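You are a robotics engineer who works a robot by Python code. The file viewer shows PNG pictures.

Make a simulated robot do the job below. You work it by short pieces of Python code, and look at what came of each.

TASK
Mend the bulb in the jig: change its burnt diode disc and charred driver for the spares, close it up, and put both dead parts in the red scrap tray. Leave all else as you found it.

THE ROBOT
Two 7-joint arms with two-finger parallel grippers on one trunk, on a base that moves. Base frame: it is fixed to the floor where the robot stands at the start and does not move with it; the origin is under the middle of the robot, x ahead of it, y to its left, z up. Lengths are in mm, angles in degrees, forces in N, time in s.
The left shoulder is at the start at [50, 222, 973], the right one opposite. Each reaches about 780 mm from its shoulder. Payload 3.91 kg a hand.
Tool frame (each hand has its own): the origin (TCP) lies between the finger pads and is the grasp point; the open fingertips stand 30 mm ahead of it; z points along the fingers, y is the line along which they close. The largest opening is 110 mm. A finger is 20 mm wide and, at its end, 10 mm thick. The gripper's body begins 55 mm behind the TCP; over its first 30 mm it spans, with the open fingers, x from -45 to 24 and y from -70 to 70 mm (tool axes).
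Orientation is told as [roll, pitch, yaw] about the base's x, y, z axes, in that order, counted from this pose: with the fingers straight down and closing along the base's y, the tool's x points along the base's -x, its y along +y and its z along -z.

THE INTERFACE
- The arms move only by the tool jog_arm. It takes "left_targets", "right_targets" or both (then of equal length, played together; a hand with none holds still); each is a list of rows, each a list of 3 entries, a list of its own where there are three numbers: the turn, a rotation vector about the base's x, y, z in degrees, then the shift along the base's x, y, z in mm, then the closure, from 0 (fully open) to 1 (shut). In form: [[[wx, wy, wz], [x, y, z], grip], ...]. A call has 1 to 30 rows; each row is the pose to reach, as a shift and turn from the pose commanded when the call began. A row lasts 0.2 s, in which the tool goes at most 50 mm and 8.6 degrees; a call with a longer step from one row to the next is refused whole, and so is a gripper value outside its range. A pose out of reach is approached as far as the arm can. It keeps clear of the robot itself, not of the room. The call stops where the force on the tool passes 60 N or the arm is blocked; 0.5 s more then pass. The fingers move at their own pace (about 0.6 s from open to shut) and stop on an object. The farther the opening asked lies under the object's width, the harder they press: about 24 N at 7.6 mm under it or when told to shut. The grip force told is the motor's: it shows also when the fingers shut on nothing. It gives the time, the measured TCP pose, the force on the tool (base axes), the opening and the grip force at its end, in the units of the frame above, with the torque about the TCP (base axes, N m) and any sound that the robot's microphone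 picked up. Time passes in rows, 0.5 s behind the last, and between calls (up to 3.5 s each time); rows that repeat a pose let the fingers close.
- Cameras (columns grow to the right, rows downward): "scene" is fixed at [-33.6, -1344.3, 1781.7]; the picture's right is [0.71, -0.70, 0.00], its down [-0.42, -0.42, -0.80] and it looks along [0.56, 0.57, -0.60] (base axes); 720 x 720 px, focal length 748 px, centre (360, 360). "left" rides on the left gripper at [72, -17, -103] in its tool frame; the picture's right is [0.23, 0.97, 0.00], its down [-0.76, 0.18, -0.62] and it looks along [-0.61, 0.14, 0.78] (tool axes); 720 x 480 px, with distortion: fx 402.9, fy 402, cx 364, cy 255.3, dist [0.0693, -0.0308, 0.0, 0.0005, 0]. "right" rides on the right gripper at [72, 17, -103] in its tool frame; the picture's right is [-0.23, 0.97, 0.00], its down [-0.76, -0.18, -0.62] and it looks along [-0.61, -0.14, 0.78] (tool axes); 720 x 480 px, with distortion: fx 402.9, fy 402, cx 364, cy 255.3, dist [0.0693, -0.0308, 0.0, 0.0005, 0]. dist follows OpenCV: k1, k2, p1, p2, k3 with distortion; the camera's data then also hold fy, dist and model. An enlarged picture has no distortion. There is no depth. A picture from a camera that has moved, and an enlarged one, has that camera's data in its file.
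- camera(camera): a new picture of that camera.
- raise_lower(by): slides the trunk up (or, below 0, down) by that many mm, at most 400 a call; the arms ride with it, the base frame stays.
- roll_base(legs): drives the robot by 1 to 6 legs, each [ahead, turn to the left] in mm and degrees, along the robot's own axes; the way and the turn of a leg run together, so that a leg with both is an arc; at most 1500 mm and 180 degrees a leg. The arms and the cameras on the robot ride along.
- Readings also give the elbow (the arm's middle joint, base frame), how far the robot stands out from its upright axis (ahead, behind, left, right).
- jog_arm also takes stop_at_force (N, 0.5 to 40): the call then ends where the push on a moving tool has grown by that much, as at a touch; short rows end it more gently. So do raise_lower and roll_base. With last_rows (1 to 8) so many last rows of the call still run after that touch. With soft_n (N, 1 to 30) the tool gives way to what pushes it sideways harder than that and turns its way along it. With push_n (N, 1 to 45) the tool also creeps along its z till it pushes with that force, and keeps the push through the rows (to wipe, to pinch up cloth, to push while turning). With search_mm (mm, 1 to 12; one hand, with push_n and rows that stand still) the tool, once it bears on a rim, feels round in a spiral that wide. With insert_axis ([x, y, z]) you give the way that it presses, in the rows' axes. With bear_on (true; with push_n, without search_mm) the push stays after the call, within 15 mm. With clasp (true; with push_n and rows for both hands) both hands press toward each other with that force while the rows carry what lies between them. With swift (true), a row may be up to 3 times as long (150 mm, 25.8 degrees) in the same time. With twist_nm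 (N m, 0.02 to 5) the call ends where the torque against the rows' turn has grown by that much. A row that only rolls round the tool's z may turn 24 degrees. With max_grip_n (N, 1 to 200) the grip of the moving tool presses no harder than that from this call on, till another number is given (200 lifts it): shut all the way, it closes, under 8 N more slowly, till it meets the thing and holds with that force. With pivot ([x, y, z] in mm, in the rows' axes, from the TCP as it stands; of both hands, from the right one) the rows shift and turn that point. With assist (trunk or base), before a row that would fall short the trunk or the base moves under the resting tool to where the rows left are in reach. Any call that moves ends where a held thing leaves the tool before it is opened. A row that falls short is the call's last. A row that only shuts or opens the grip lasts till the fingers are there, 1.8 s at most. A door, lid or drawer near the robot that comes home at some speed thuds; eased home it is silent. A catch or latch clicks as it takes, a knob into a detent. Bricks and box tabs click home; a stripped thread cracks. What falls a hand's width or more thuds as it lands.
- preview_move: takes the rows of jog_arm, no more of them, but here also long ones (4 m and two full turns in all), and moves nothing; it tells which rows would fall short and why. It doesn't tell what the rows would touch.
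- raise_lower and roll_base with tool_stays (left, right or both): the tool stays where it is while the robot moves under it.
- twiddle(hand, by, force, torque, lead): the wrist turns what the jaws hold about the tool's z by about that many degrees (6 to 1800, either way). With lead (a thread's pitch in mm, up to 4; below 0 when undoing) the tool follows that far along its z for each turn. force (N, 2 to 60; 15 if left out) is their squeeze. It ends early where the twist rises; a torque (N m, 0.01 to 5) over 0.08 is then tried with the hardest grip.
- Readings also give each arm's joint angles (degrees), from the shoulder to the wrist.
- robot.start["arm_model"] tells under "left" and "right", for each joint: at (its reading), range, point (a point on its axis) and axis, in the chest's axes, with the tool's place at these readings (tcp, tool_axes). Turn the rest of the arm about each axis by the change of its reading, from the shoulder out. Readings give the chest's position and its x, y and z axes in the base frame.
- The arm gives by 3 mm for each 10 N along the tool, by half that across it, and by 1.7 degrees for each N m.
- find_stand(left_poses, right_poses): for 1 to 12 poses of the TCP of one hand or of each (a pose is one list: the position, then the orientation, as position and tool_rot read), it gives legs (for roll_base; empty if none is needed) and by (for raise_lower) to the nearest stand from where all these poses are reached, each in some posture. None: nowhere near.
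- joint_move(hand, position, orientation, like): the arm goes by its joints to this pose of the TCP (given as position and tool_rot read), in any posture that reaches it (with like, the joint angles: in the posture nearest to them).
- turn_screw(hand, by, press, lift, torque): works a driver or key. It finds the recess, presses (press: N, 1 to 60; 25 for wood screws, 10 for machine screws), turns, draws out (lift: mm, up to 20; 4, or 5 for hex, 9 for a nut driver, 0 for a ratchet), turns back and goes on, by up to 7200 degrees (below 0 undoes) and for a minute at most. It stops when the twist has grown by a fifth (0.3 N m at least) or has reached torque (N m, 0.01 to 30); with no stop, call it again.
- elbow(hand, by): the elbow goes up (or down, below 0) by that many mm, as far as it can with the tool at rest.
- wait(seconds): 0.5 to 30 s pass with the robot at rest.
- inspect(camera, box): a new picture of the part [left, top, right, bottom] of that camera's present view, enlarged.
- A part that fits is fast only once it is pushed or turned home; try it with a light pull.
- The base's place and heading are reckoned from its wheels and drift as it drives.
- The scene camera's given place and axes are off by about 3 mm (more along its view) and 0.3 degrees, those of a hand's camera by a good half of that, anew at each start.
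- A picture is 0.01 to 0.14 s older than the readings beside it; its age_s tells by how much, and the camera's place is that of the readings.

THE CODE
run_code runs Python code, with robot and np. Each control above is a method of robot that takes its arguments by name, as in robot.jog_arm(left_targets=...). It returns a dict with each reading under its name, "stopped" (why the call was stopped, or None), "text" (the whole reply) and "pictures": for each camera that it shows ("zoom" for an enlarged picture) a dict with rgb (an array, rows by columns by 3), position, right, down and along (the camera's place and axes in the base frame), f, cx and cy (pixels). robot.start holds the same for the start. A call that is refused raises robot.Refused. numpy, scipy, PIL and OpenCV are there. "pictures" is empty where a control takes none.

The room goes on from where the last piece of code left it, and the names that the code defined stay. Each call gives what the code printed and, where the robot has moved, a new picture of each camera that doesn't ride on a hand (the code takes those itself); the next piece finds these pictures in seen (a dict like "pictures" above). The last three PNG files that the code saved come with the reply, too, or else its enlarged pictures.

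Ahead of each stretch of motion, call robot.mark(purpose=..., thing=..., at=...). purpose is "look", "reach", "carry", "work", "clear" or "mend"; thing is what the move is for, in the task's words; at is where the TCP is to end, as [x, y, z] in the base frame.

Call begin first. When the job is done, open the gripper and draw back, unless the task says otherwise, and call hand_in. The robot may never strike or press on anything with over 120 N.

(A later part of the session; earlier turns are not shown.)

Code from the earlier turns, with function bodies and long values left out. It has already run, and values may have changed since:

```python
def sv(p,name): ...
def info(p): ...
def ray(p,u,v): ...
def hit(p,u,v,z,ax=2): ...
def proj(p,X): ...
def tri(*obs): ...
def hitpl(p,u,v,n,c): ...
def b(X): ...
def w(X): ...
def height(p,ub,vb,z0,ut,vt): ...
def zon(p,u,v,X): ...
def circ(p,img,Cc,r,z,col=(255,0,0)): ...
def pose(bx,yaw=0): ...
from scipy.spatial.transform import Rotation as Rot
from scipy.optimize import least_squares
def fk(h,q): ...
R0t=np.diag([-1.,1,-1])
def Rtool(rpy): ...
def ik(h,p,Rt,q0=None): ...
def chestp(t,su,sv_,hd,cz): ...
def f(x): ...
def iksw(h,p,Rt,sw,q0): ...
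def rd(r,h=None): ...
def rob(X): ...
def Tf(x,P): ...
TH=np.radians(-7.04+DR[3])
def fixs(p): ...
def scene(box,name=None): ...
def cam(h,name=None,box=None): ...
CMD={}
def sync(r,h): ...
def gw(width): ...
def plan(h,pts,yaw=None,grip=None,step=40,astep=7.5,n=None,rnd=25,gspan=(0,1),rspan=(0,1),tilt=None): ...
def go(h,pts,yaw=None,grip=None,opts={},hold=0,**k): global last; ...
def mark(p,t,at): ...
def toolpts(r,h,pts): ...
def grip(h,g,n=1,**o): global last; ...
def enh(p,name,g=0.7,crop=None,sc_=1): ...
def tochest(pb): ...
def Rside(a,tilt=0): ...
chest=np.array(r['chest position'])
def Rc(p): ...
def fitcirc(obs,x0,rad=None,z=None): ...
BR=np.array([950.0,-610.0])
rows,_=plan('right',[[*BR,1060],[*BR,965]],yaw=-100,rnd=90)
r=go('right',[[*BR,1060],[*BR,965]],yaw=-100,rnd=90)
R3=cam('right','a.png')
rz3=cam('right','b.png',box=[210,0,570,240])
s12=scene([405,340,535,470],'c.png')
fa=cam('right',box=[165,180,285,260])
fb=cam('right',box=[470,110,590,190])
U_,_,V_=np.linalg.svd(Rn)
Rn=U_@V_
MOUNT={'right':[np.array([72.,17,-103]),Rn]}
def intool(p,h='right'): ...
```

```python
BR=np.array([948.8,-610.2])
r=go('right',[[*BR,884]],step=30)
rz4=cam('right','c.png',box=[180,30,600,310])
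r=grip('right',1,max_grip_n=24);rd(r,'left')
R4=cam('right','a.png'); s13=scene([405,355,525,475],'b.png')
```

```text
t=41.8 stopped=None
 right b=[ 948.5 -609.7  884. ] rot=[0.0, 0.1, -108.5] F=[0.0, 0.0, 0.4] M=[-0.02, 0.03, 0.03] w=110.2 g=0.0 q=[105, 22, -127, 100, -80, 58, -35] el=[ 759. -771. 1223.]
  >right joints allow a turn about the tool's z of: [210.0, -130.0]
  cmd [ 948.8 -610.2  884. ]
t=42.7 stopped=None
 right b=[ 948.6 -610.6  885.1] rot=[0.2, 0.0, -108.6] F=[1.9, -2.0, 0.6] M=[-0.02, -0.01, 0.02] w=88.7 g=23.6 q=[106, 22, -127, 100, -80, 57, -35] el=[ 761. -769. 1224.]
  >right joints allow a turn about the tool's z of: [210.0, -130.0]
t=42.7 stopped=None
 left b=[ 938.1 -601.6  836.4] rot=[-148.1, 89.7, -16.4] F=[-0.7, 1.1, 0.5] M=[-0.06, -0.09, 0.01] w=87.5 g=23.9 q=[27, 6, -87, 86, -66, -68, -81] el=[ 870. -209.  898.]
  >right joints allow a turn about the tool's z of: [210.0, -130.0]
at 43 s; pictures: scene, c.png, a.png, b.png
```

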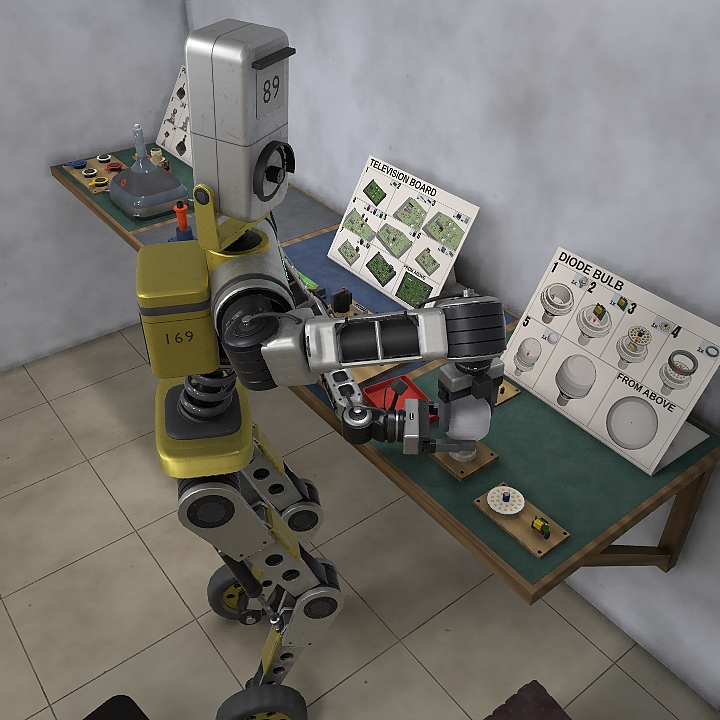

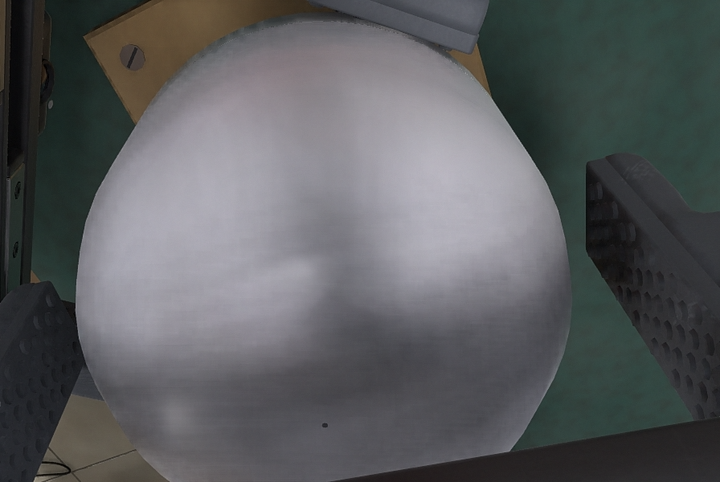

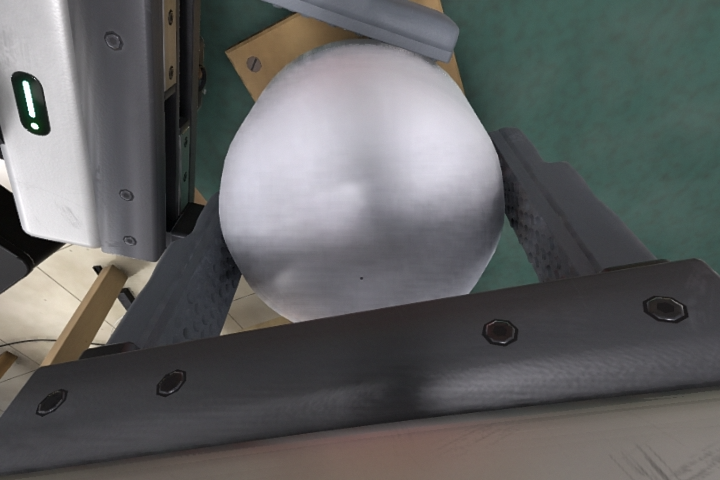

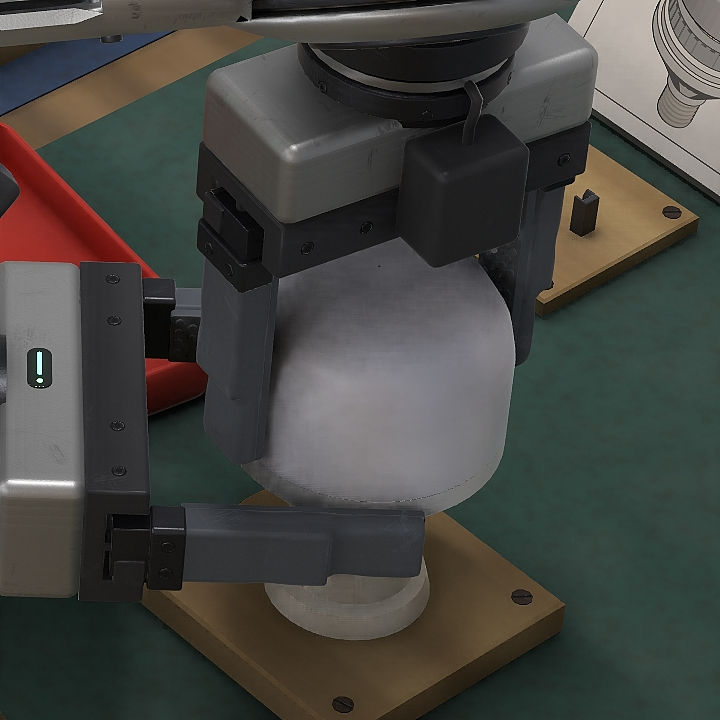

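```python
print(b(tri((rz3,308,306.5),(rz4,325,425))[0]))
mark('work','globe of the bulb',[*BR,902])
r=go('right',[[BR[0]+0.6,BR[1]-0.2,902]],n=9,opts=dict(stop_at_force=25));rd(r,'left')
L9=cam('left','a.png'); s14=scene([405,355,525,475],'b.png')
```

```text
[ 949.65 -609.19  908.23]
t=44.7 stopped=None
 right b=[ 947.2 -609.   902.7] rot=[0.1, 0.1, -108.6] F=[-0.2, -0.4, -0.9] M=[0.0, 0.01, 0.0] w=88.7 g=23.8 q=[107, 23, -126, 101, -78, 59, -35] el=[ 758. -772. 1238.]
  >right joints allow a turn about the tool's z of: [210.0, -130.0]
  >heard: pop
  cmd [ 949.4 -610.4  902. ]
t=44.7 stopped=None
 left b=[ 938.8 -601.7  836.5] rot=[-100.4, 89.9, 31.3] F=[-0.2, 0.8, 0.1] M=[-0.01, -0.01, 0.0] w=87.5 g=24.1 q=[27, 6, -87, 86, -66, -68, -81] el=[ 870. -209.  898.]
  >right joints allow a turn about the tool's z of: [210.0, -130.0]
  >heard: pop
at 45 s; pictures: scene, a.png, b.png
```

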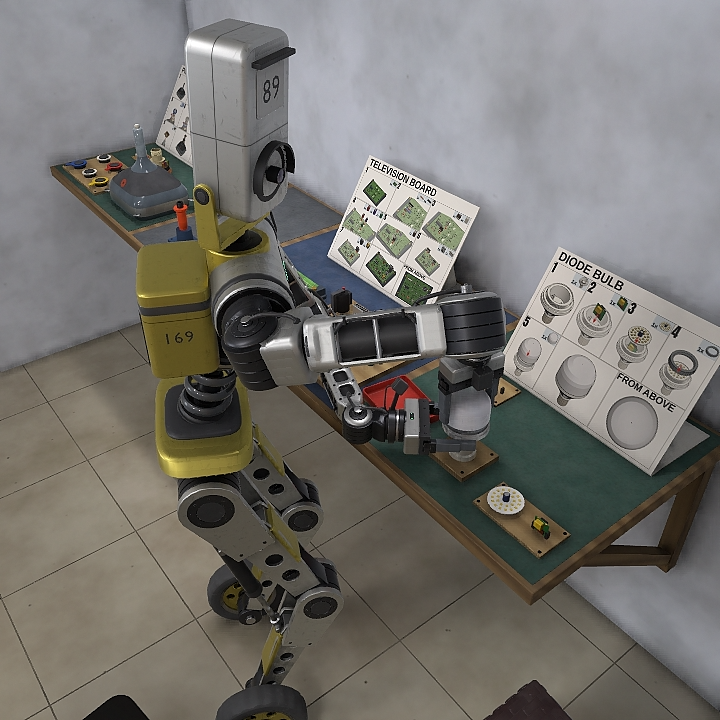

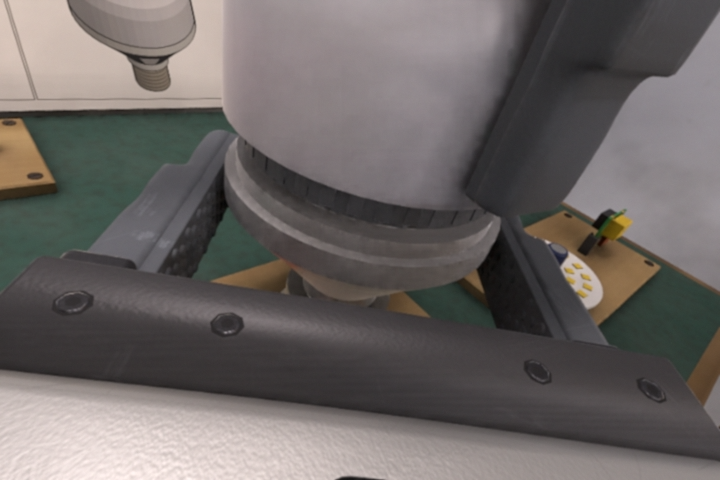

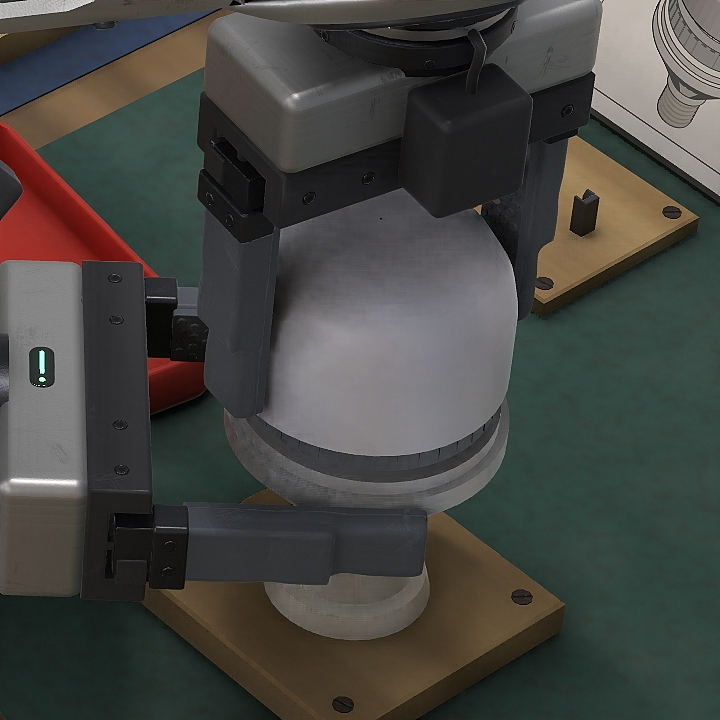

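```python
GP=np.array([1058.,-720.])
mark('carry','globe of the bulb',[*GP,793])
rows,_=plan('right',[[*BR,958],[*GP,958],[*GP,803]],rnd=35);print(robot.preview_move(right_targets=rows)['text'])
r=go('right',[[*BR,958],[*GP,958],[*GP,803]],rnd=35,step=35)
r=go('right',[[*GP,787]],n=10,opts=dict(stop_at_force=3))
R5=cam('right','a.png'); L10=cam('left','b.png'); s15=scene([430,375,580,525],'c.png')
```

```text
every row is in reach
t=48.0 stopped=None
 right b=[1056.4 -719.8  802.8] rot=[0.1, 0.1, -108.5] F=[0.5, -0.4, -0.3] M=[0.01, -0.03, 0.02] w=88.7 g=24.2 q=[84, 13, -121, 48, -72, 62, -73] el=[ 795. -731. 1123.]
  >right joints allow a turn about the tool's z of: [250.0, -100.0]
  cmd [1058. -720.  803.]
t=50.1 stopped=stopped in row 8 (right hand): the force on the tool changed by as much as was asked; the commanded pose now lies on the row's line, as far along as the tool got
 right b=[1056.8 -718.8  794.8] rot=[0.1, 0.0, -108.4] F=[0.8, 0.1, 0.5] M=[0.01, 0.03, -0.04] w=88.7 g=23.9 q=[83, 12, -121, 46, -72, 62, -74] el=[ 800. -729. 1112.]
  >right joints allow a turn about the tool's z of: [250.0, -100.0]
  >stopped in row 8 (right hand): the force on the tool changed by as much as was asked; the commanded pose now lies on the row's line, as far along as the tool got
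  cmd [1056.79 -718.78  794.8 ]
at 50 s; pictures: scene, a.png, b.png, c.png
```

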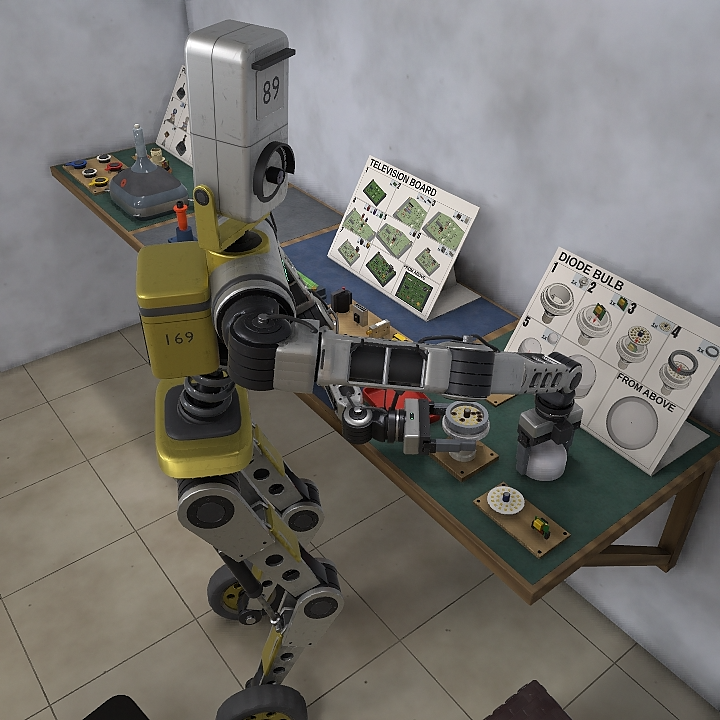

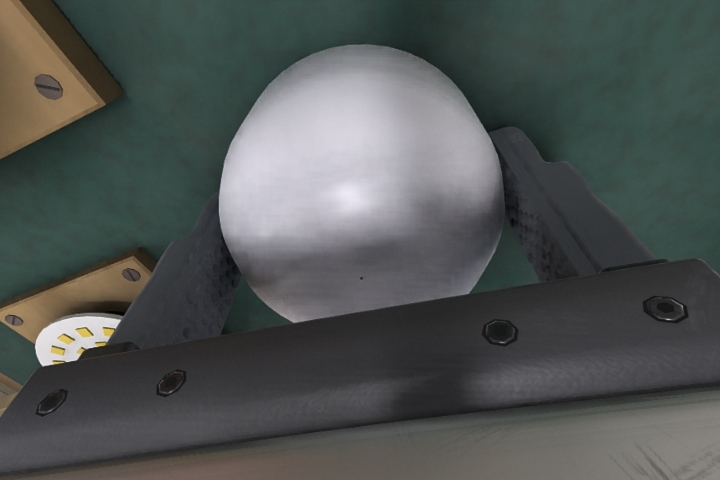

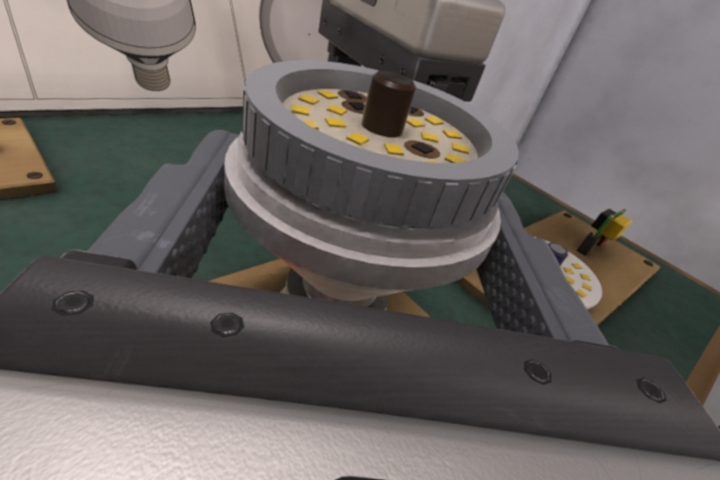

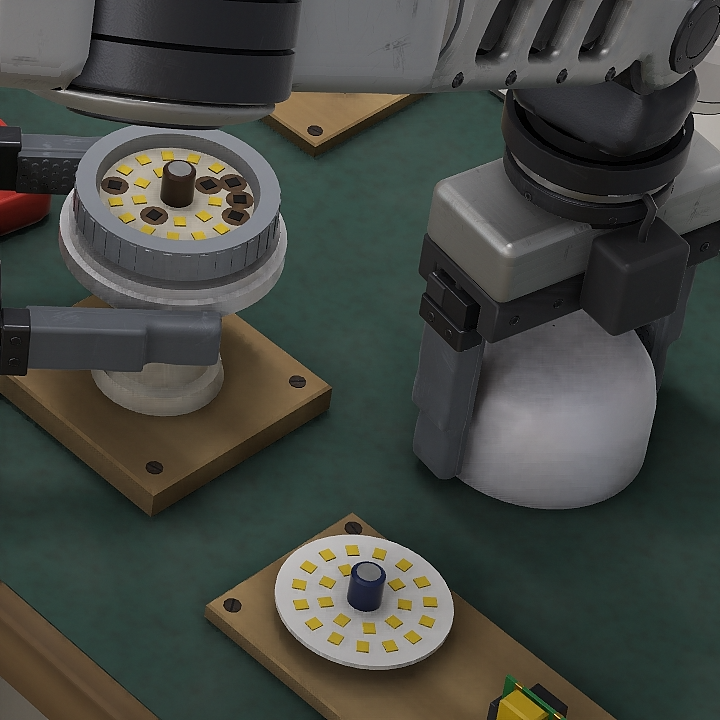

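```python
CMD['right']['p']=w([*GP,794.8]);CMD['right']['R']=Rot.from_euler('z',-100+np.degrees(TH),degrees=True)
def go(h,pts,yaw=None,grip=None,opts={},hold=0,**k):
    global last
    c0=dict(CMD[h]);rows,c1=plan(h,pts,yaw,grip,**k)
    last=r=robot.jog_arm(**{h+'_targets':rows+[rows[-1]]*hold},**opts)
    CMD[h]=c1
    if r['stopped']:
        if "on the row's line" in r['stopped'] and len(pts)==1 and yaw is None:
            d=c1['p']-c0['p'];d/=np.linalg.norm(d);CMD[h]['p']=c0['p']+d*((np.array(r[h+'_position'])-c0['p'])@d)
        else: sync(r,h)
    elif any(x in opts for x in('push_n','soft_n')): sync(r,h)
    rd(r,h);print('  cmd',b(CMD[h]['p']));return r
ringL=cam('left','a.png',box=[200,40,560,280]); ringS=scene([430,385,500,455],'b.png')
```

```text
at 50 s; pictures: a.png, b.png
```

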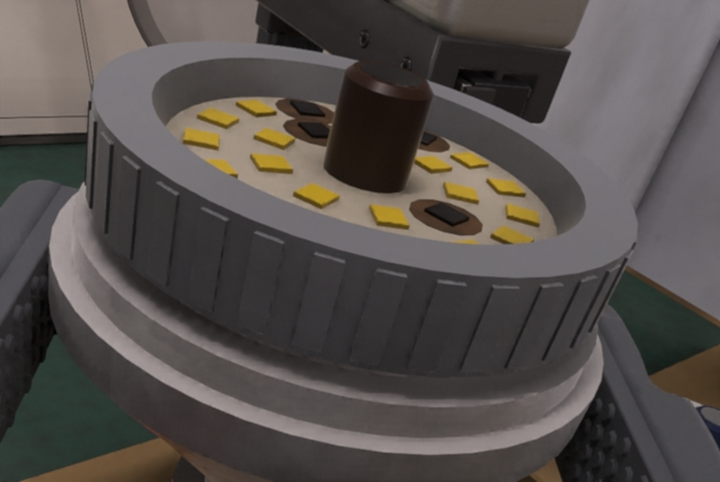

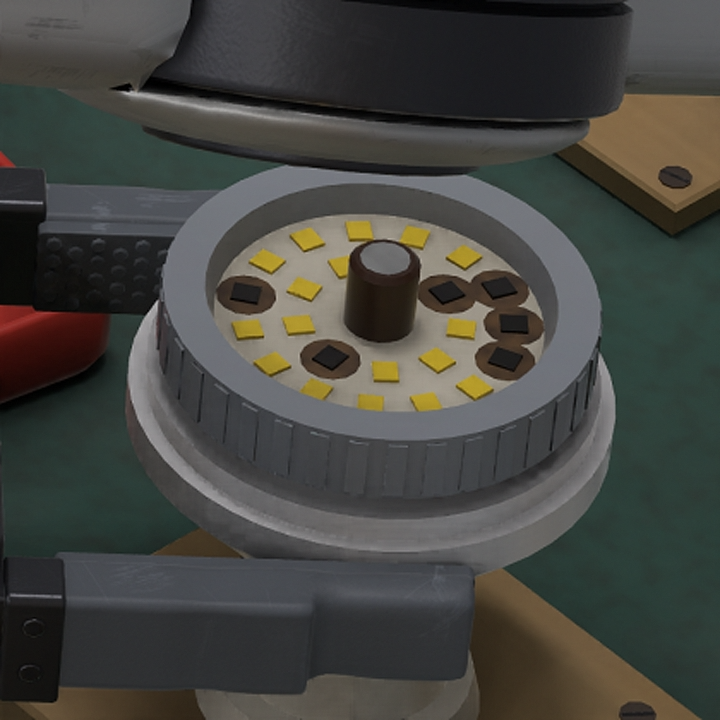

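```python
topL=[(92,92),(110,59),(150,44),(200,41),(280,49),(500,107),(560,141),(610,183),(637,228),(610,262),(550,277),(480,278),(400,266),(300,239),(200,196),(130,150),(100,115)]
seamL=[(49,235),(70,296),(130,354),(200,395),(300,436),(400,458),(480,460),(550,438),(595,395)]
sL=fitcirc([(ringL,seamL)],[950,-610,849],rad=45);print('seamL',sL)
def rz_(p,qs,c):
    s=least_squares(lambda x:[np.linalg.norm(b(hit(p,*q,x[1]))[:2]-c)-x[0] for q in qs],[40,870]);return s.x,np.abs(s.fun).max()
print('topL',rz_(ringL,topL,sL[0][:2]))
botL=[(92,225),(130,270),(200,314),(300,355),(400,374),(480,374),(550,353)]
print('botL',rz_(ringL,botL,sL[0][:2]))
inL=[(153,96),(170,70),(240,57),(320,66),(480,113),(550,156),(585,204),(550,237),(480,245),(400,236),(300,207),(220,172),(170,133)]
print('inL',rz_(ringL,inL,sL[0][:2]))
topS=[(162,285),(185,222),(250,178),(520,200),(580,255),(601,315),(575,380),(500,426),(400,440),(300,423),(220,380),(175,330)]
seamS=[(127,380),(150,450),(220,512),(300,542),(400,552),(500,534),(580,486),(615,410)]
sS=fitcirc([(ringS,seamS)],[950,-610,45],z=847.5);print(sS);print(rz_(ringS,topS,sS[0][:2]))
cL=w([*sL[0][:2],0]);print('disc z',zon(ringL,367,176,cL),'knob top',zon(ringL,390,73,cL))
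cS=w([*sS[0][:2],0]);print('disc z',zon(ringS,380,319,cS),'knob top',zon(ringS,386,257,cS))
mark('clear','globe of the bulb',[*GP,900])
r=grip('right',gw(104))
mark('reach','ring of the bulb',[*BR,890])
r=go('right',[[*GP,945],[*BR,945],[*BR,925]],rnd=45,step=40)
```

```text
seamL (array([ 951.58, -612.75,  851.  ,   45.  ]), np.float64(1.0257508745926884))
topL (array([ 40.06, 873.18]), np.float64(1.855960892065852))
botL (array([ 39.72, 858.93]), np.float64(1.9347430100811138))
inL (array([ 32.34, 873.16]), np.float64(1.0704040499547673))
(array([ 949.58, -609.3 ,  847.5 ,   44.73]), np.float64(0.7176109566102653))
(array([ 39.57, 870.09]), np.float64(0.8511909816547387))
disc z (np.float64(867.2604869337952), np.float64(0.3825653954809188)) knob top (np.float64(882.234615718357), np.float64(1.0206186886042714))
disc z (np.float64(864.4455290399513), np.float64(0.9358436107679946)) knob top (np.float64(879.2867453531679), np.float64(0.7622562627796395))
t=50.7 stopped=None
 right b=[1057.6 -718.8  794.9] rot=[0.1, 0.1, -108.5] F=[-0.4, -0.3, 0.2] M=[0.0, 0.02, 0.05] w=103.8 g=0.0 q=[82, 12, -121, 46, -72, 62, -74] el=[ 800. -728. 1112.]
  >right joints allow a turn about the tool's z of: [250.0, -100.0]
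t=53.5 stopped=None
 right b=[ 947.  -608.6  923.2] rot=[0.2, 0.0, -108.5] F=[0.0, 0.0, 1.0] M=[-0.04, -0.02, 0.01] w=103.8 g=0.1 q=[108, 25, -123, 102, -77, 63, -36] el=[ 749. -777. 1239.]
  >right joints allow a turn about the tool's z of: [220.0, -130.0]
  cmd [ 948.8 -610.2  925. ]
at 54 s; pictures: scene
```

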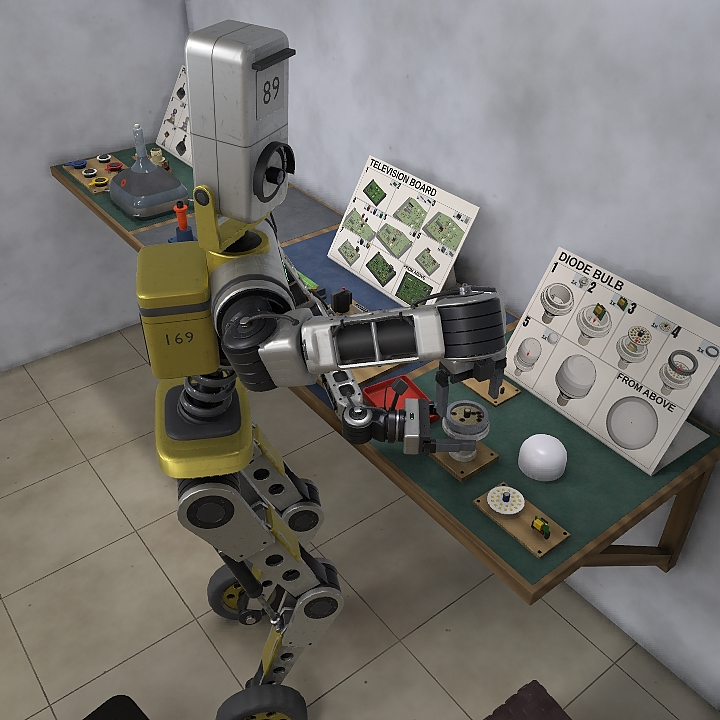

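```python
R6=cam('right','a.png');rz6=cam('right','b.png',box=[200,30,530,250])
```

```text
at 54 s; pictures: a.png, b.png
```

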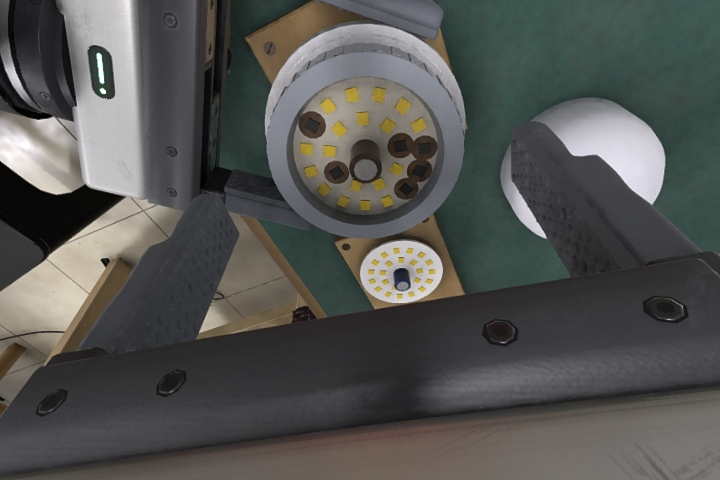

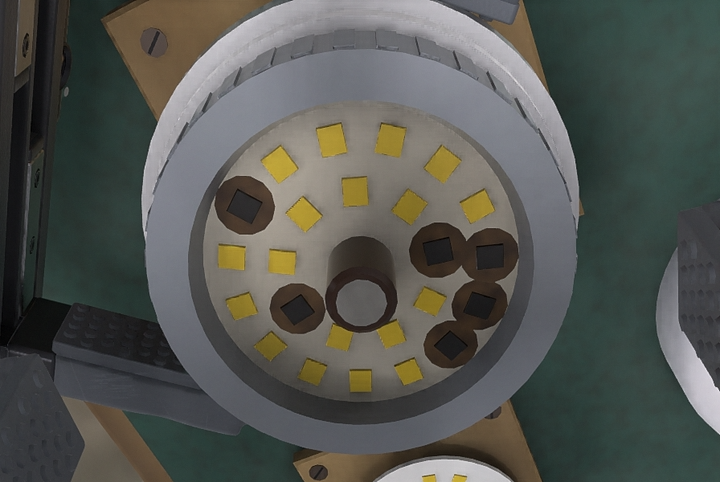

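```python
def camcmd(p,h='right'):
    p=dict(p);t,R_=MOUNT[h];Rt_=CMD[h]['R'].as_matrix()@R0t
    p['position']=CMD[h]['p']+Rt_@t;p['right'],p['down'],p['along']=(Rt_@R_).T;return p
from scipy.ndimage import map_coordinates,gaussian_filter
def edgecirc(p,c,rad,z,srch=1.5,angs=None):
    im=gaussian_filter(p['rgb'].astype(float),(1,1,0));out=[]
    for a in np.radians(np.arange(0,360,6) if angs is None else angs):
        rs=np.linspace(rad-srch,rad+srch,41);uv=proj(p,np.array([w([c[0]+x*np.cos(a),c[1]+x*np.sin(a),z]) for x in rs]))
        if uv.min()<2 or uv[:,0].max()>im.shape[1]-3 or uv[:,1].max()>im.shape[0]-3: continue
        pr=np.stack([map_coordinates(im[...,k],uv.T[::-1],order=1) for k in range(3)],1)
        g=np.linalg.norm(np.gradient(pr,axis=0),axis=1);out.append(tuple(uv[g.argmax()]))
    return out
def fitc(p,qs,x0,rad=None,z=None):
    def un(x): return x[0],x[1],(z if z is not None else x[2]),(rad if rad is not None else x[2])
    def f(x):
        u,v,zz_,rr=un(x);return np.array([np.linalg.norm(b(hit(p,*q,zz_))[:2]-[u,v])-rr for q in qs])
    s=least_squares(f,x0,loss='cauchy',f_scale=0.15);return np.array(un(s.x)),np.median(np.abs(s.fun)).round(2)
o6=[(147,250),(200,120),(360,49),(520,120),(577,250),(510,395),(360,453),(210,390)]
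i6=[(188,255),(240,145),(360,101),(480,145),(534,255),(480,378),(360,424),(240,375)]
rz6c=camcmd(rz6)
for p in (rz6,rz6c):
    print(b(p['position']))
    for qs,rr in((o6,40),(i6,32)):
        f0,_=fitc(p,qs,[949,-610,rr],z=872);e=edgecirc(p,f0[:2],f0[3],872,0.8);print(fitc(p,e,[949,-610,rr],z=872),fitc(p,e,[949,-610,872],rad=rr))
    print('knob',b(hit(p,361,303,881)))
```

```text
[ 977.4  -542.86 1027.6 ]
(array([ 948.98, -610.14,  872.  ,   40.15]), np.float64(0.07)) (array([ 949.09, -609.89,  872.59,   40.  ]), np.float64(0.07))
(array([ 949.02, -610.15,  872.  ,   32.36]), np.float64(0.03)) (array([ 949.34, -609.4 ,  873.74,   32.  ]), np.float64(0.03))
knob [ 949.09 -610.14  881.  ]
[ 978.04 -542.25 1028.  ]
(array([ 949.4 , -610.33,  872.  ,   40.36]), np.float64(0.06)) (array([ 949.66, -609.72,  873.4 ,   40.  ]), np.float64(0.06))
(array([ 949.45, -610.35,  872.  ,   32.51]), np.float64(0.04)) (array([ 949.9 , -609.27,  874.45,   32.  ]), np.float64(0.04))
knob [ 949.54 -610.3   881.  ]
at 54 s; pictures: none, as the robot has not moved
```

```python
BR=np.array([949.3,-610.2])
r=go('right',[[*BR,890]],grip=gw(90),step=20)
mark('work','ring of the bulb',[*BR,896])
r=robot.twiddle(hand='right',by=-360,force=20,lead=-2,torque=1.0);rd(r)
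L11=cam('left','a.png',box=[200,40,560,280]); s16=scene([420,370,520,470],'b.png');R7=cam('right','c.png')
```

```text
t=54.6 stopped=None
 right b=[ 947.9 -610.5  889.8] rot=[0.1, 0.0, -108.4] F=[-0.6, -0.1, -0.7] M=[0.01, 0.02, -0.01] w=89.8 g=0.0 q=[104, 24, -124, 101, -81, 60, -35] el=[ 758. -774. 1219.]
  >right joints allow a turn about the tool's z of: [210.0, -130.0]
  cmd [ 949.3 -610.2  890. ]
t=76.5 stopped=None
 left b=[ 937.9 -600.8  840.3] rot=[-95.2, 89.8, 36.4] F=[-0.4, -0.6, -1.3] M=[0.02, -0.01, -0.01] w=87.5 g=24.6 q=[27, 7, -87, 86, -66, -68, -82] el=[ 871. -205.  896.]
 right b=[ 949.4 -610.   893.1] rot=[0.2, -0.3, -108.4] F=[-0.7, -0.2, 0.0] M=[-0.02, 0.03, 0.03] w=98.5 g=0.1 q=[91, 29, -106, 101, -92, 74, -34] el=[ 742. -796. 1162.]
  >fingers rolled: -360.0
  >strokes: 4
at 77 s; pictures: scene, a.png, b.png, c.png
```

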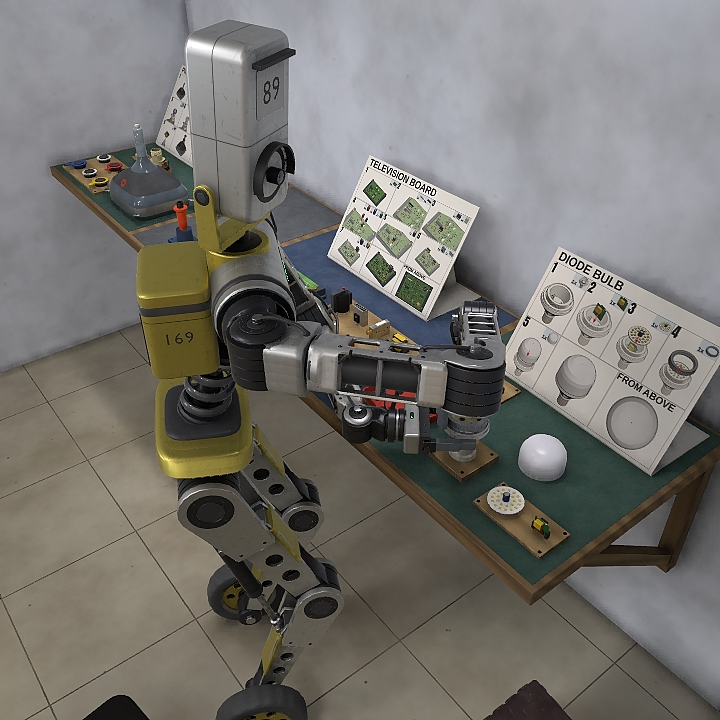

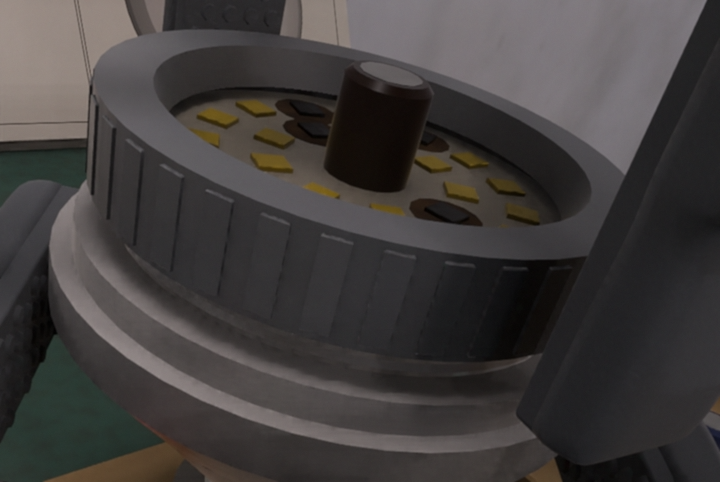

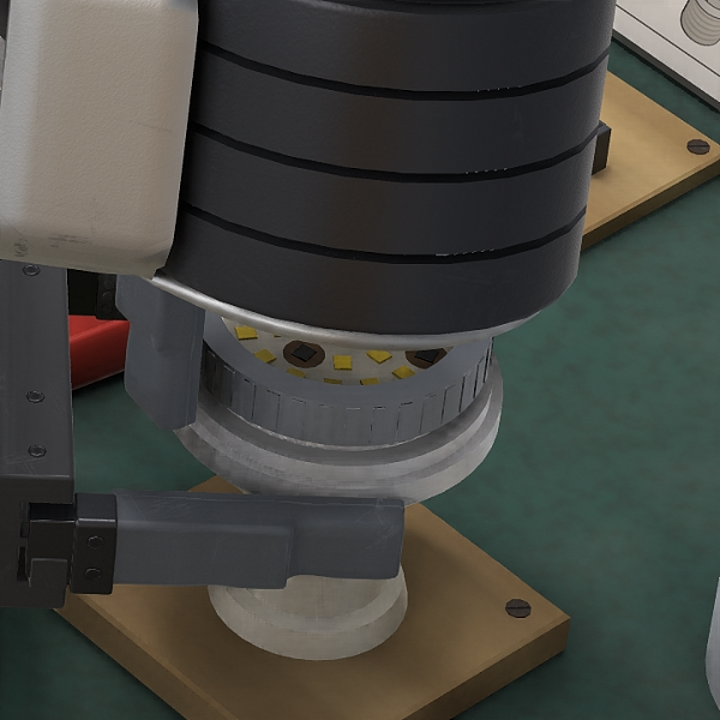

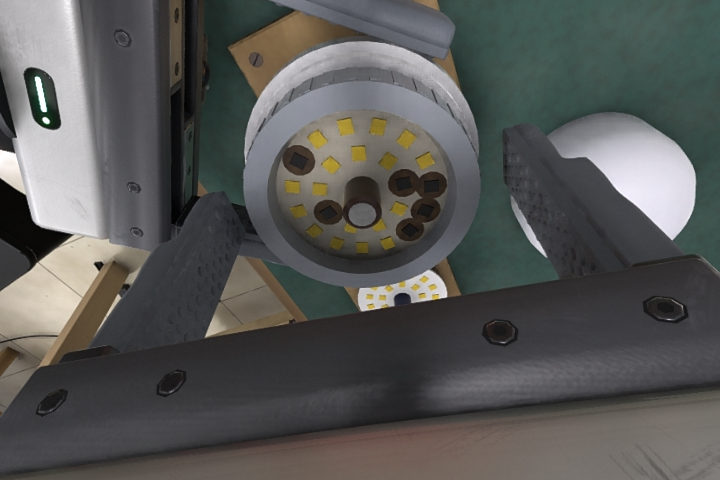

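```python
def asL(p):
    p=dict(p)
    for k in('position','right','down','along'): p[k]=ringL[k]
    return p
def ringz(p,z0):
    p=asL(p);c=sL[0][:2]
    e=edgecirc(p,c,32.34,z0,2.0,np.arange(90,200,5))
    return np.median([least_squares(lambda x:np.linalg.norm(b(hit(p,*q,x[0]))[:2]-c)-32.34,[z0]).x[0] for q in e])
print(ringz(ringL,873.1),ringz(L11,875.8))
print(b(ringL['position']),b(cam('left')['position']))
# body rise from the scene: a burnt LED's place
P=hit(ringS,330,358,864.4);print(zon(s16,303,353,P))
print(r['chest position'],r['trunk travel left (down, up)'],chest)
```

```text
873.5159670115695 875.7584169380431
[ 870.07 -522.56  911.4 ] [ 869.61 -521.51  913.6 ]
(np.float64(866.2896252763113), np.float64(0.15111544484524334))
[548.1, -424.0, 1162.0] [-404.0, 79.0] [ 547.4 -426.  1162.6]
at 77 s; pictures: none, as the robot has not moved
```

```python
CMD['right']['p']=w([*BR,892]);CMD['right']['g']=gw(98.5)
rz7=cam('right','a.png',box=[180,50,540,290])
for p in (rz7,camcmd(rz7)):
    print(b(p['position']))
    e=edgecirc(p,BR,32.4,876.2,2);print(fitc(p,e,[949,-610,32],z=876.2),fitc(p,e,[949,-610,876],rad=32.4))
    print(b(hit(p,(256.5-180)*2,(60-50)*2,772)))
print(b(hit(R7,256.5,60,772)),b(hit(camcmd(R7),256.5,60,772)),b(hit(rz6c,153.5,42.5,772)))
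def spinrows(ang,dz,g,per=22,dxy=(0,0)):
    n=int(np.ceil(abs(ang)/per))+2
    v=np.ones(n);v[0]=v[-1]=0.35;v[1]=v[-2]=0.75;s=np.cumsum(v)/v.sum()
    return [[[0,0,float(ang*x)],(w([*dxy,dz])*x).tolist(),float(g)] for x in s]
print(robot.preview_move(right_targets=spinrows(-180,-1.5,gw(92)))['text'])
```

```text
[ 978.64 -542.37  996.6 ]
(array([ 949.33, -609.71,  876.2 ,   32.35]), np.float64(0.05)) (array([ 949.29, -609.81,  876.01,   32.4 ]), np.float64(0.05))
[ 908.51 -569.04  772.  ]
[ 978.54 -542.25  995.  ]
(array([ 949.45, -608.48,  876.2 ,   31.95]), np.float64(0.08)) (array([ 949.04, -609.41,  874.53,   32.4 ]), np.float64(0.09))
[ 908.28 -568.29  772.  ]
[ 908.53 -569.4   772.  ] [ 908.31 -568.64  772.  ] [ 907.58 -570.36  772.  ]
every row is in reach
at 77 s; pictures: scene, a.png
```

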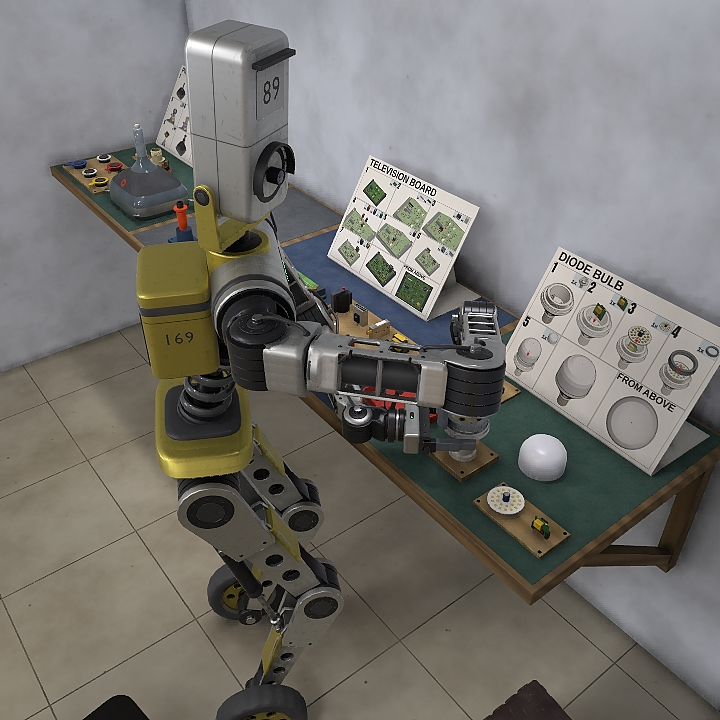

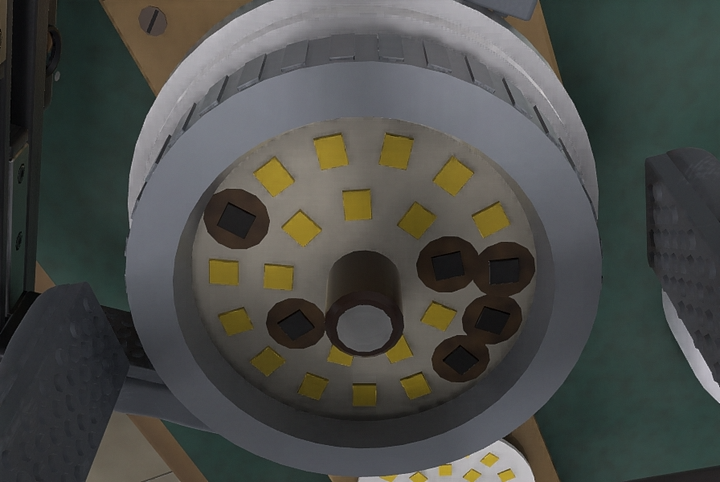

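```python
CMD['right']['p']=w([BR[0],BR[1]-0.6,893.6])
def spin(ang,dz,g=None,per=22,dxy=(0,0),left_dz=0,**o):
    global last
    c=CMD['right'];g=c['g'] if g is None else g
    rows=spinrows(ang,dz,g,per,dxy)
    if left_dz: o['left_targets']=[[[0,0,0],[0,0,left_dz*(i+1)/len(rows)],1] for i in range(len(rows))]
    last=r=robot.jog_arm(right_targets=rows,**o)
    CMD['right']={'p':c['p']+w([*dxy,dz]),'R':Rot.from_euler('z',ang,degrees=True)*c['R'],'g':g}
    if r['stopped']: sync(r,'right')
    rd(r);return r
r=spin(-180,-2,gw(94),dxy=(0,0.6),left_dz=-2)
r=grip('right',1,max_grip_n=15)
r=spin(290,1.9,per=18)
L12=cam('left','a.png',box=[200,40,560,280]);print(ringz(L12,877.5)); R8=cam('right','b.png')
```

```text
t=79.4 stopped=None
 left b=[ 937.7 -602.   837.9] rot=[-108.8, 89.8, 22.7] F=[0.0, -0.2, -0.6] M=[0.06, 0.0, 0.02] w=87.5 g=24.1 q=[27, 7, -87, 87, -66, -68, -82] el=[ 872. -206.  891.]
 right b=[ 948.3 -610.   889.9] rot=[0.4, -0.5, 71.7] F=[0.3, 0.1, 0.0] M=[0.0, 0.03, -0.04] w=94.4 g=0.0 q=[89, 30, -103, 100, -93, 76, 146] el=[ 741. -796. 1149.]
  >left joints allow a turn about the tool's z of: [130.0, -220.0]
  >right joints allow a turn about the tool's z of: [20.0, -310.0]
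t=80.3 stopped=None
 right b=[ 947.9 -609.9  889.8] rot=[0.3, -0.3, 71.5] F=[-0.8, -0.7, 0.1] M=[-0.02, 0.02, 0.02] w=79.4 g=14.6 q=[89, 30, -103, 100, -93, 76, 146] el=[ 741. -796. 1149.]
  >right joints allow a turn about the tool's z of: [20.0, -310.0]
t=84.5 stopped=None
 left b=[ 937.5 -601.9  838.1] rot=[-128.2, 89.7, 3.6] F=[-0.4, 0.2, -0.2] M=[-0.03, -0.01, 0.05] w=87.5 g=24.1 q=[27, 6, -87, 86, -66, -68, -81] el=[ 871. -207.  898.]
 right b=[ 949.5 -610.8  892.3] rot=[0.2, -0.4, 1.8] F=[-0.1, -0.8, -1.4] M=[0.0, 0.0, -0.03] w=79.4 g=14.2 q=[92, 29, -108, 101, -92, 73, -144] el=[ 741. -796. 1167.]
  >right joints allow a turn about the tool's z of: [310.0, -20.0]
877.4725913140531
at 84 s; pictures: scene, a.png, b.png
```

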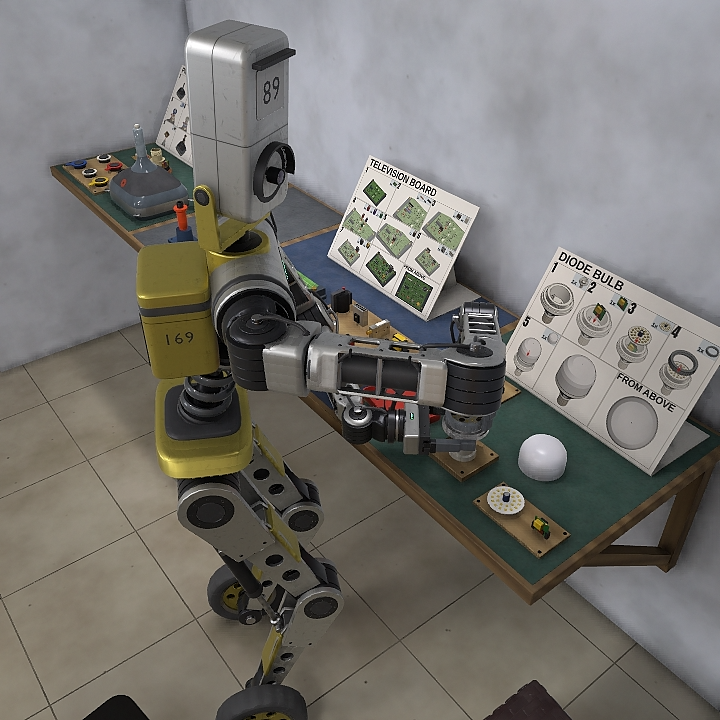

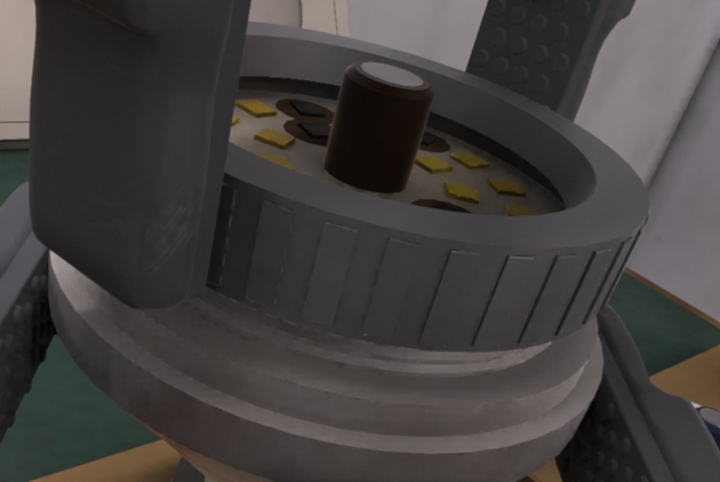

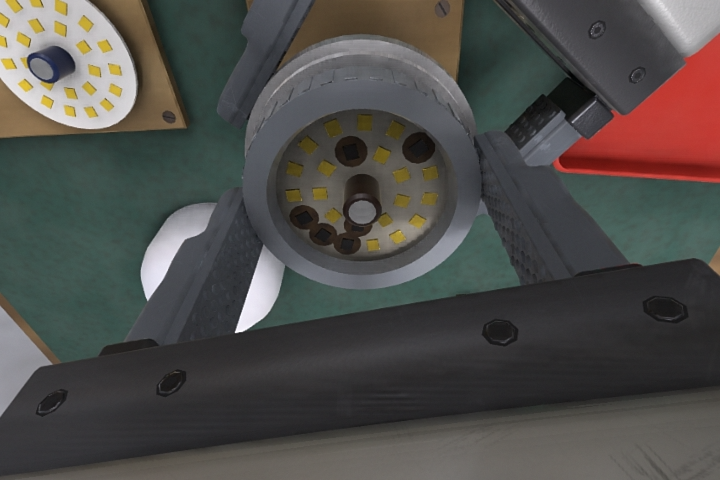

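```python
p0=b(CMD['right']['p'])
r=go('right',[p0+[0,0,7]],n=7,opts=dict(stop_at_force=4));rd(r,'left')
L13=cam('left','a.png',box=[200,20,560,260])
```

```text
t=85.9 stopped=stopped in row 5 (right hand): the force on the tool changed by as much as was asked; the commanded pose now lies on the row's line, as far along as the tool got
 right b=[ 949.8 -609.5  893.1] rot=[0.1, -0.4, 1.7] F=[-0.6, -0.5, -0.4] M=[-0.09, -0.02, -0.01] w=79.4 g=13.9 q=[92, 29, -108, 101, -92, 73, -144] el=[ 741. -796. 1167.]
  >right joints allow a turn about the tool's z of: [310.0, -20.0]
  >stopped in row 5 (right hand): the force on the tool changed by as much as was asked; the commanded pose now lies on the row's line, as far along as the tool got
  cmd [ 949.3 -610.2  893.1]
t=85.9 stopped=stopped in row 5 (right hand): the force on the tool changed by as much as was asked; the commanded pose now lies on the row's line, as far along as the tool got
 left b=[ 937.5 -600.6  839.5] rot=[-150.7, 89.7, -19.1] F=[0.4, -0.3, -0.2] M=[0.04, -0.01, -0.03] w=87.5 g=23.7 q=[27, 7, -87, 86, -66, -68, -81] el=[ 873. -206.  896.]
  >right joints allow a turn about the tool's z of: [310.0, -20.0]
  >stopped in row 5 (right hand): the force on the tool changed by as much as was asked; the commanded pose now lies on the row's line, as far along as the tool got
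at 86 s; pictures: scene, a.png
```

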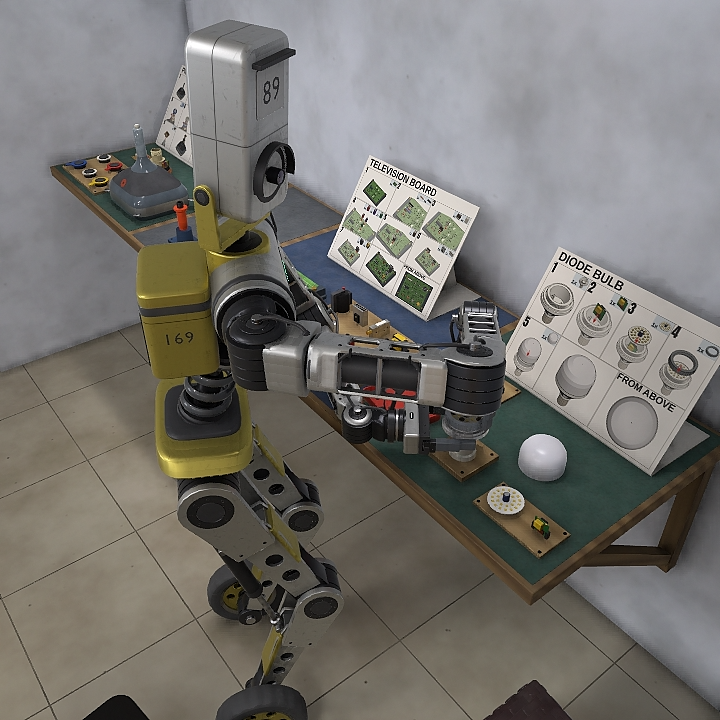

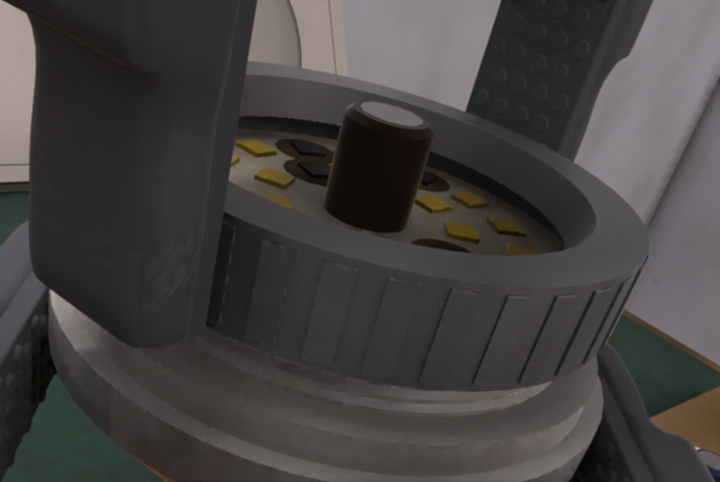

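```python
r=grip('right',gw(90))
r=spin(-290,0,left_dz=-0.7)
r=grip('right',1,max_grip_n=15)
r=spin(290,1.7,per=18)
L14=cam('left','a.png',box=[200,40,560,280]);print(ringz(L14,879))
p0=b(CMD['right']['p']);ring_off=p0.copy()
r=go('right',[p0+[0,0,7]],n=7,opts=dict(stop_at_force=4));rd(r,'left')
L15=cam('left','b.png',box=[200,20,560,260])
```

```text
t=86.4 stopped=None
 right b=[ 949.9 -609.5  893.2] rot=[0.1, -0.4, 1.7] F=[0.4, 0.3, 0.0] M=[-0.01, 0.01, 0.02] w=89.4 g=0.1 q=[92, 29, -108, 101, -92, 73, -144] el=[ 742. -796. 1166.]
  >right joints allow a turn about the tool's z of: [310.0, -20.0]
t=90.0 stopped=None
 left b=[ 937.5 -600.7  839.2] rot=[-163.1, 89.7, -31.5] F=[0.1, 0.3, -1.7] M=[0.0, 0.0, 0.0] w=87.5 g=24.0 q=[27, 6, -87, 86, -66, -68, -81] el=[ 870. -207.  896.]
 right b=[ 950.3 -609.4  893.3] rot=[0.2, -0.2, 71.4] F=[0.2, 1.0, -0.3] M=[0.01, 0.01, 0.0] w=89.4 g=0.0 q=[89, 30, -104, 100, -93, 76, 146] el=[ 741. -799. 1154.]
  >left joints allow a turn about the tool's z of: [130.0, -230.0]
  >right joints allow a turn about the tool's z of: [20.0, -310.0]
t=90.8 stopped=None
 right b=[ 949.9 -609.4  893.3] rot=[0.3, -0.2, 71.7] F=[0.1, 0.1, -0.8] M=[-0.01, 0.02, 0.0] w=79.3 g=14.4 q=[89, 30, -104, 100, -93, 76, 146] el=[ 743. -798. 1155.]
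  >right joints allow a turn about the tool's z of: [20.0, -310.0]
t=95.0 stopped=None
 left b=[ 937.8 -600.8  839. ] rot=[-163.6, 89.5, -32.0] F=[1.2, 0.0, -1.6] M=[0.03, 0.02, -0.04] w=87.5 g=23.7 q=[27, 6, -87, 86, -66, -68, -81] el=[ 870. -207.  896.]
 right b=[ 948.  -609.5  893.7] rot=[0.4, -0.5, 1.7] F=[0.7, 0.0, 0.2] M=[0.01, 0.02, -0.03] w=79.3 g=13.8 q=[92, 30, -107, 101, -92, 74, -144] el=[ 743. -797. 1164.]
  >right joints allow a turn about the tool's z of: [310.0, -20.0]
878.667133680091
t=96.5 stopped=None
 right b=[ 949.3 -609.   900.4] rot=[0.2, -0.4, 1.4] F=[0.7, 0.4, -0.1] M=[0.0, -0.03, -0.03] w=79.3 g=14.1 q=[92, 30, -106, 101, -91, 74, -144] el=[ 739. -793. 1166.]
  >right joints allow a turn about the tool's z of: [310.0, -20.0]
  cmd [ 949.3 -610.2  901.8]
t=96.5 stopped=None
 left b=[ 937.9 -600.7  839. ] rot=[-163.8, 89.6, -32.1] F=[0.3, 0.5, -0.8] M=[-0.02, -0.01, 0.01] w=87.5 g=24.1 q=[27, 6, -87, 86, -66, -68, -81] el=[ 870. -207.  896.]
  >right joints allow a turn about the tool's z of: [310.0, -20.0]
at 97 s; pictures: scene, a.png, b.png
```

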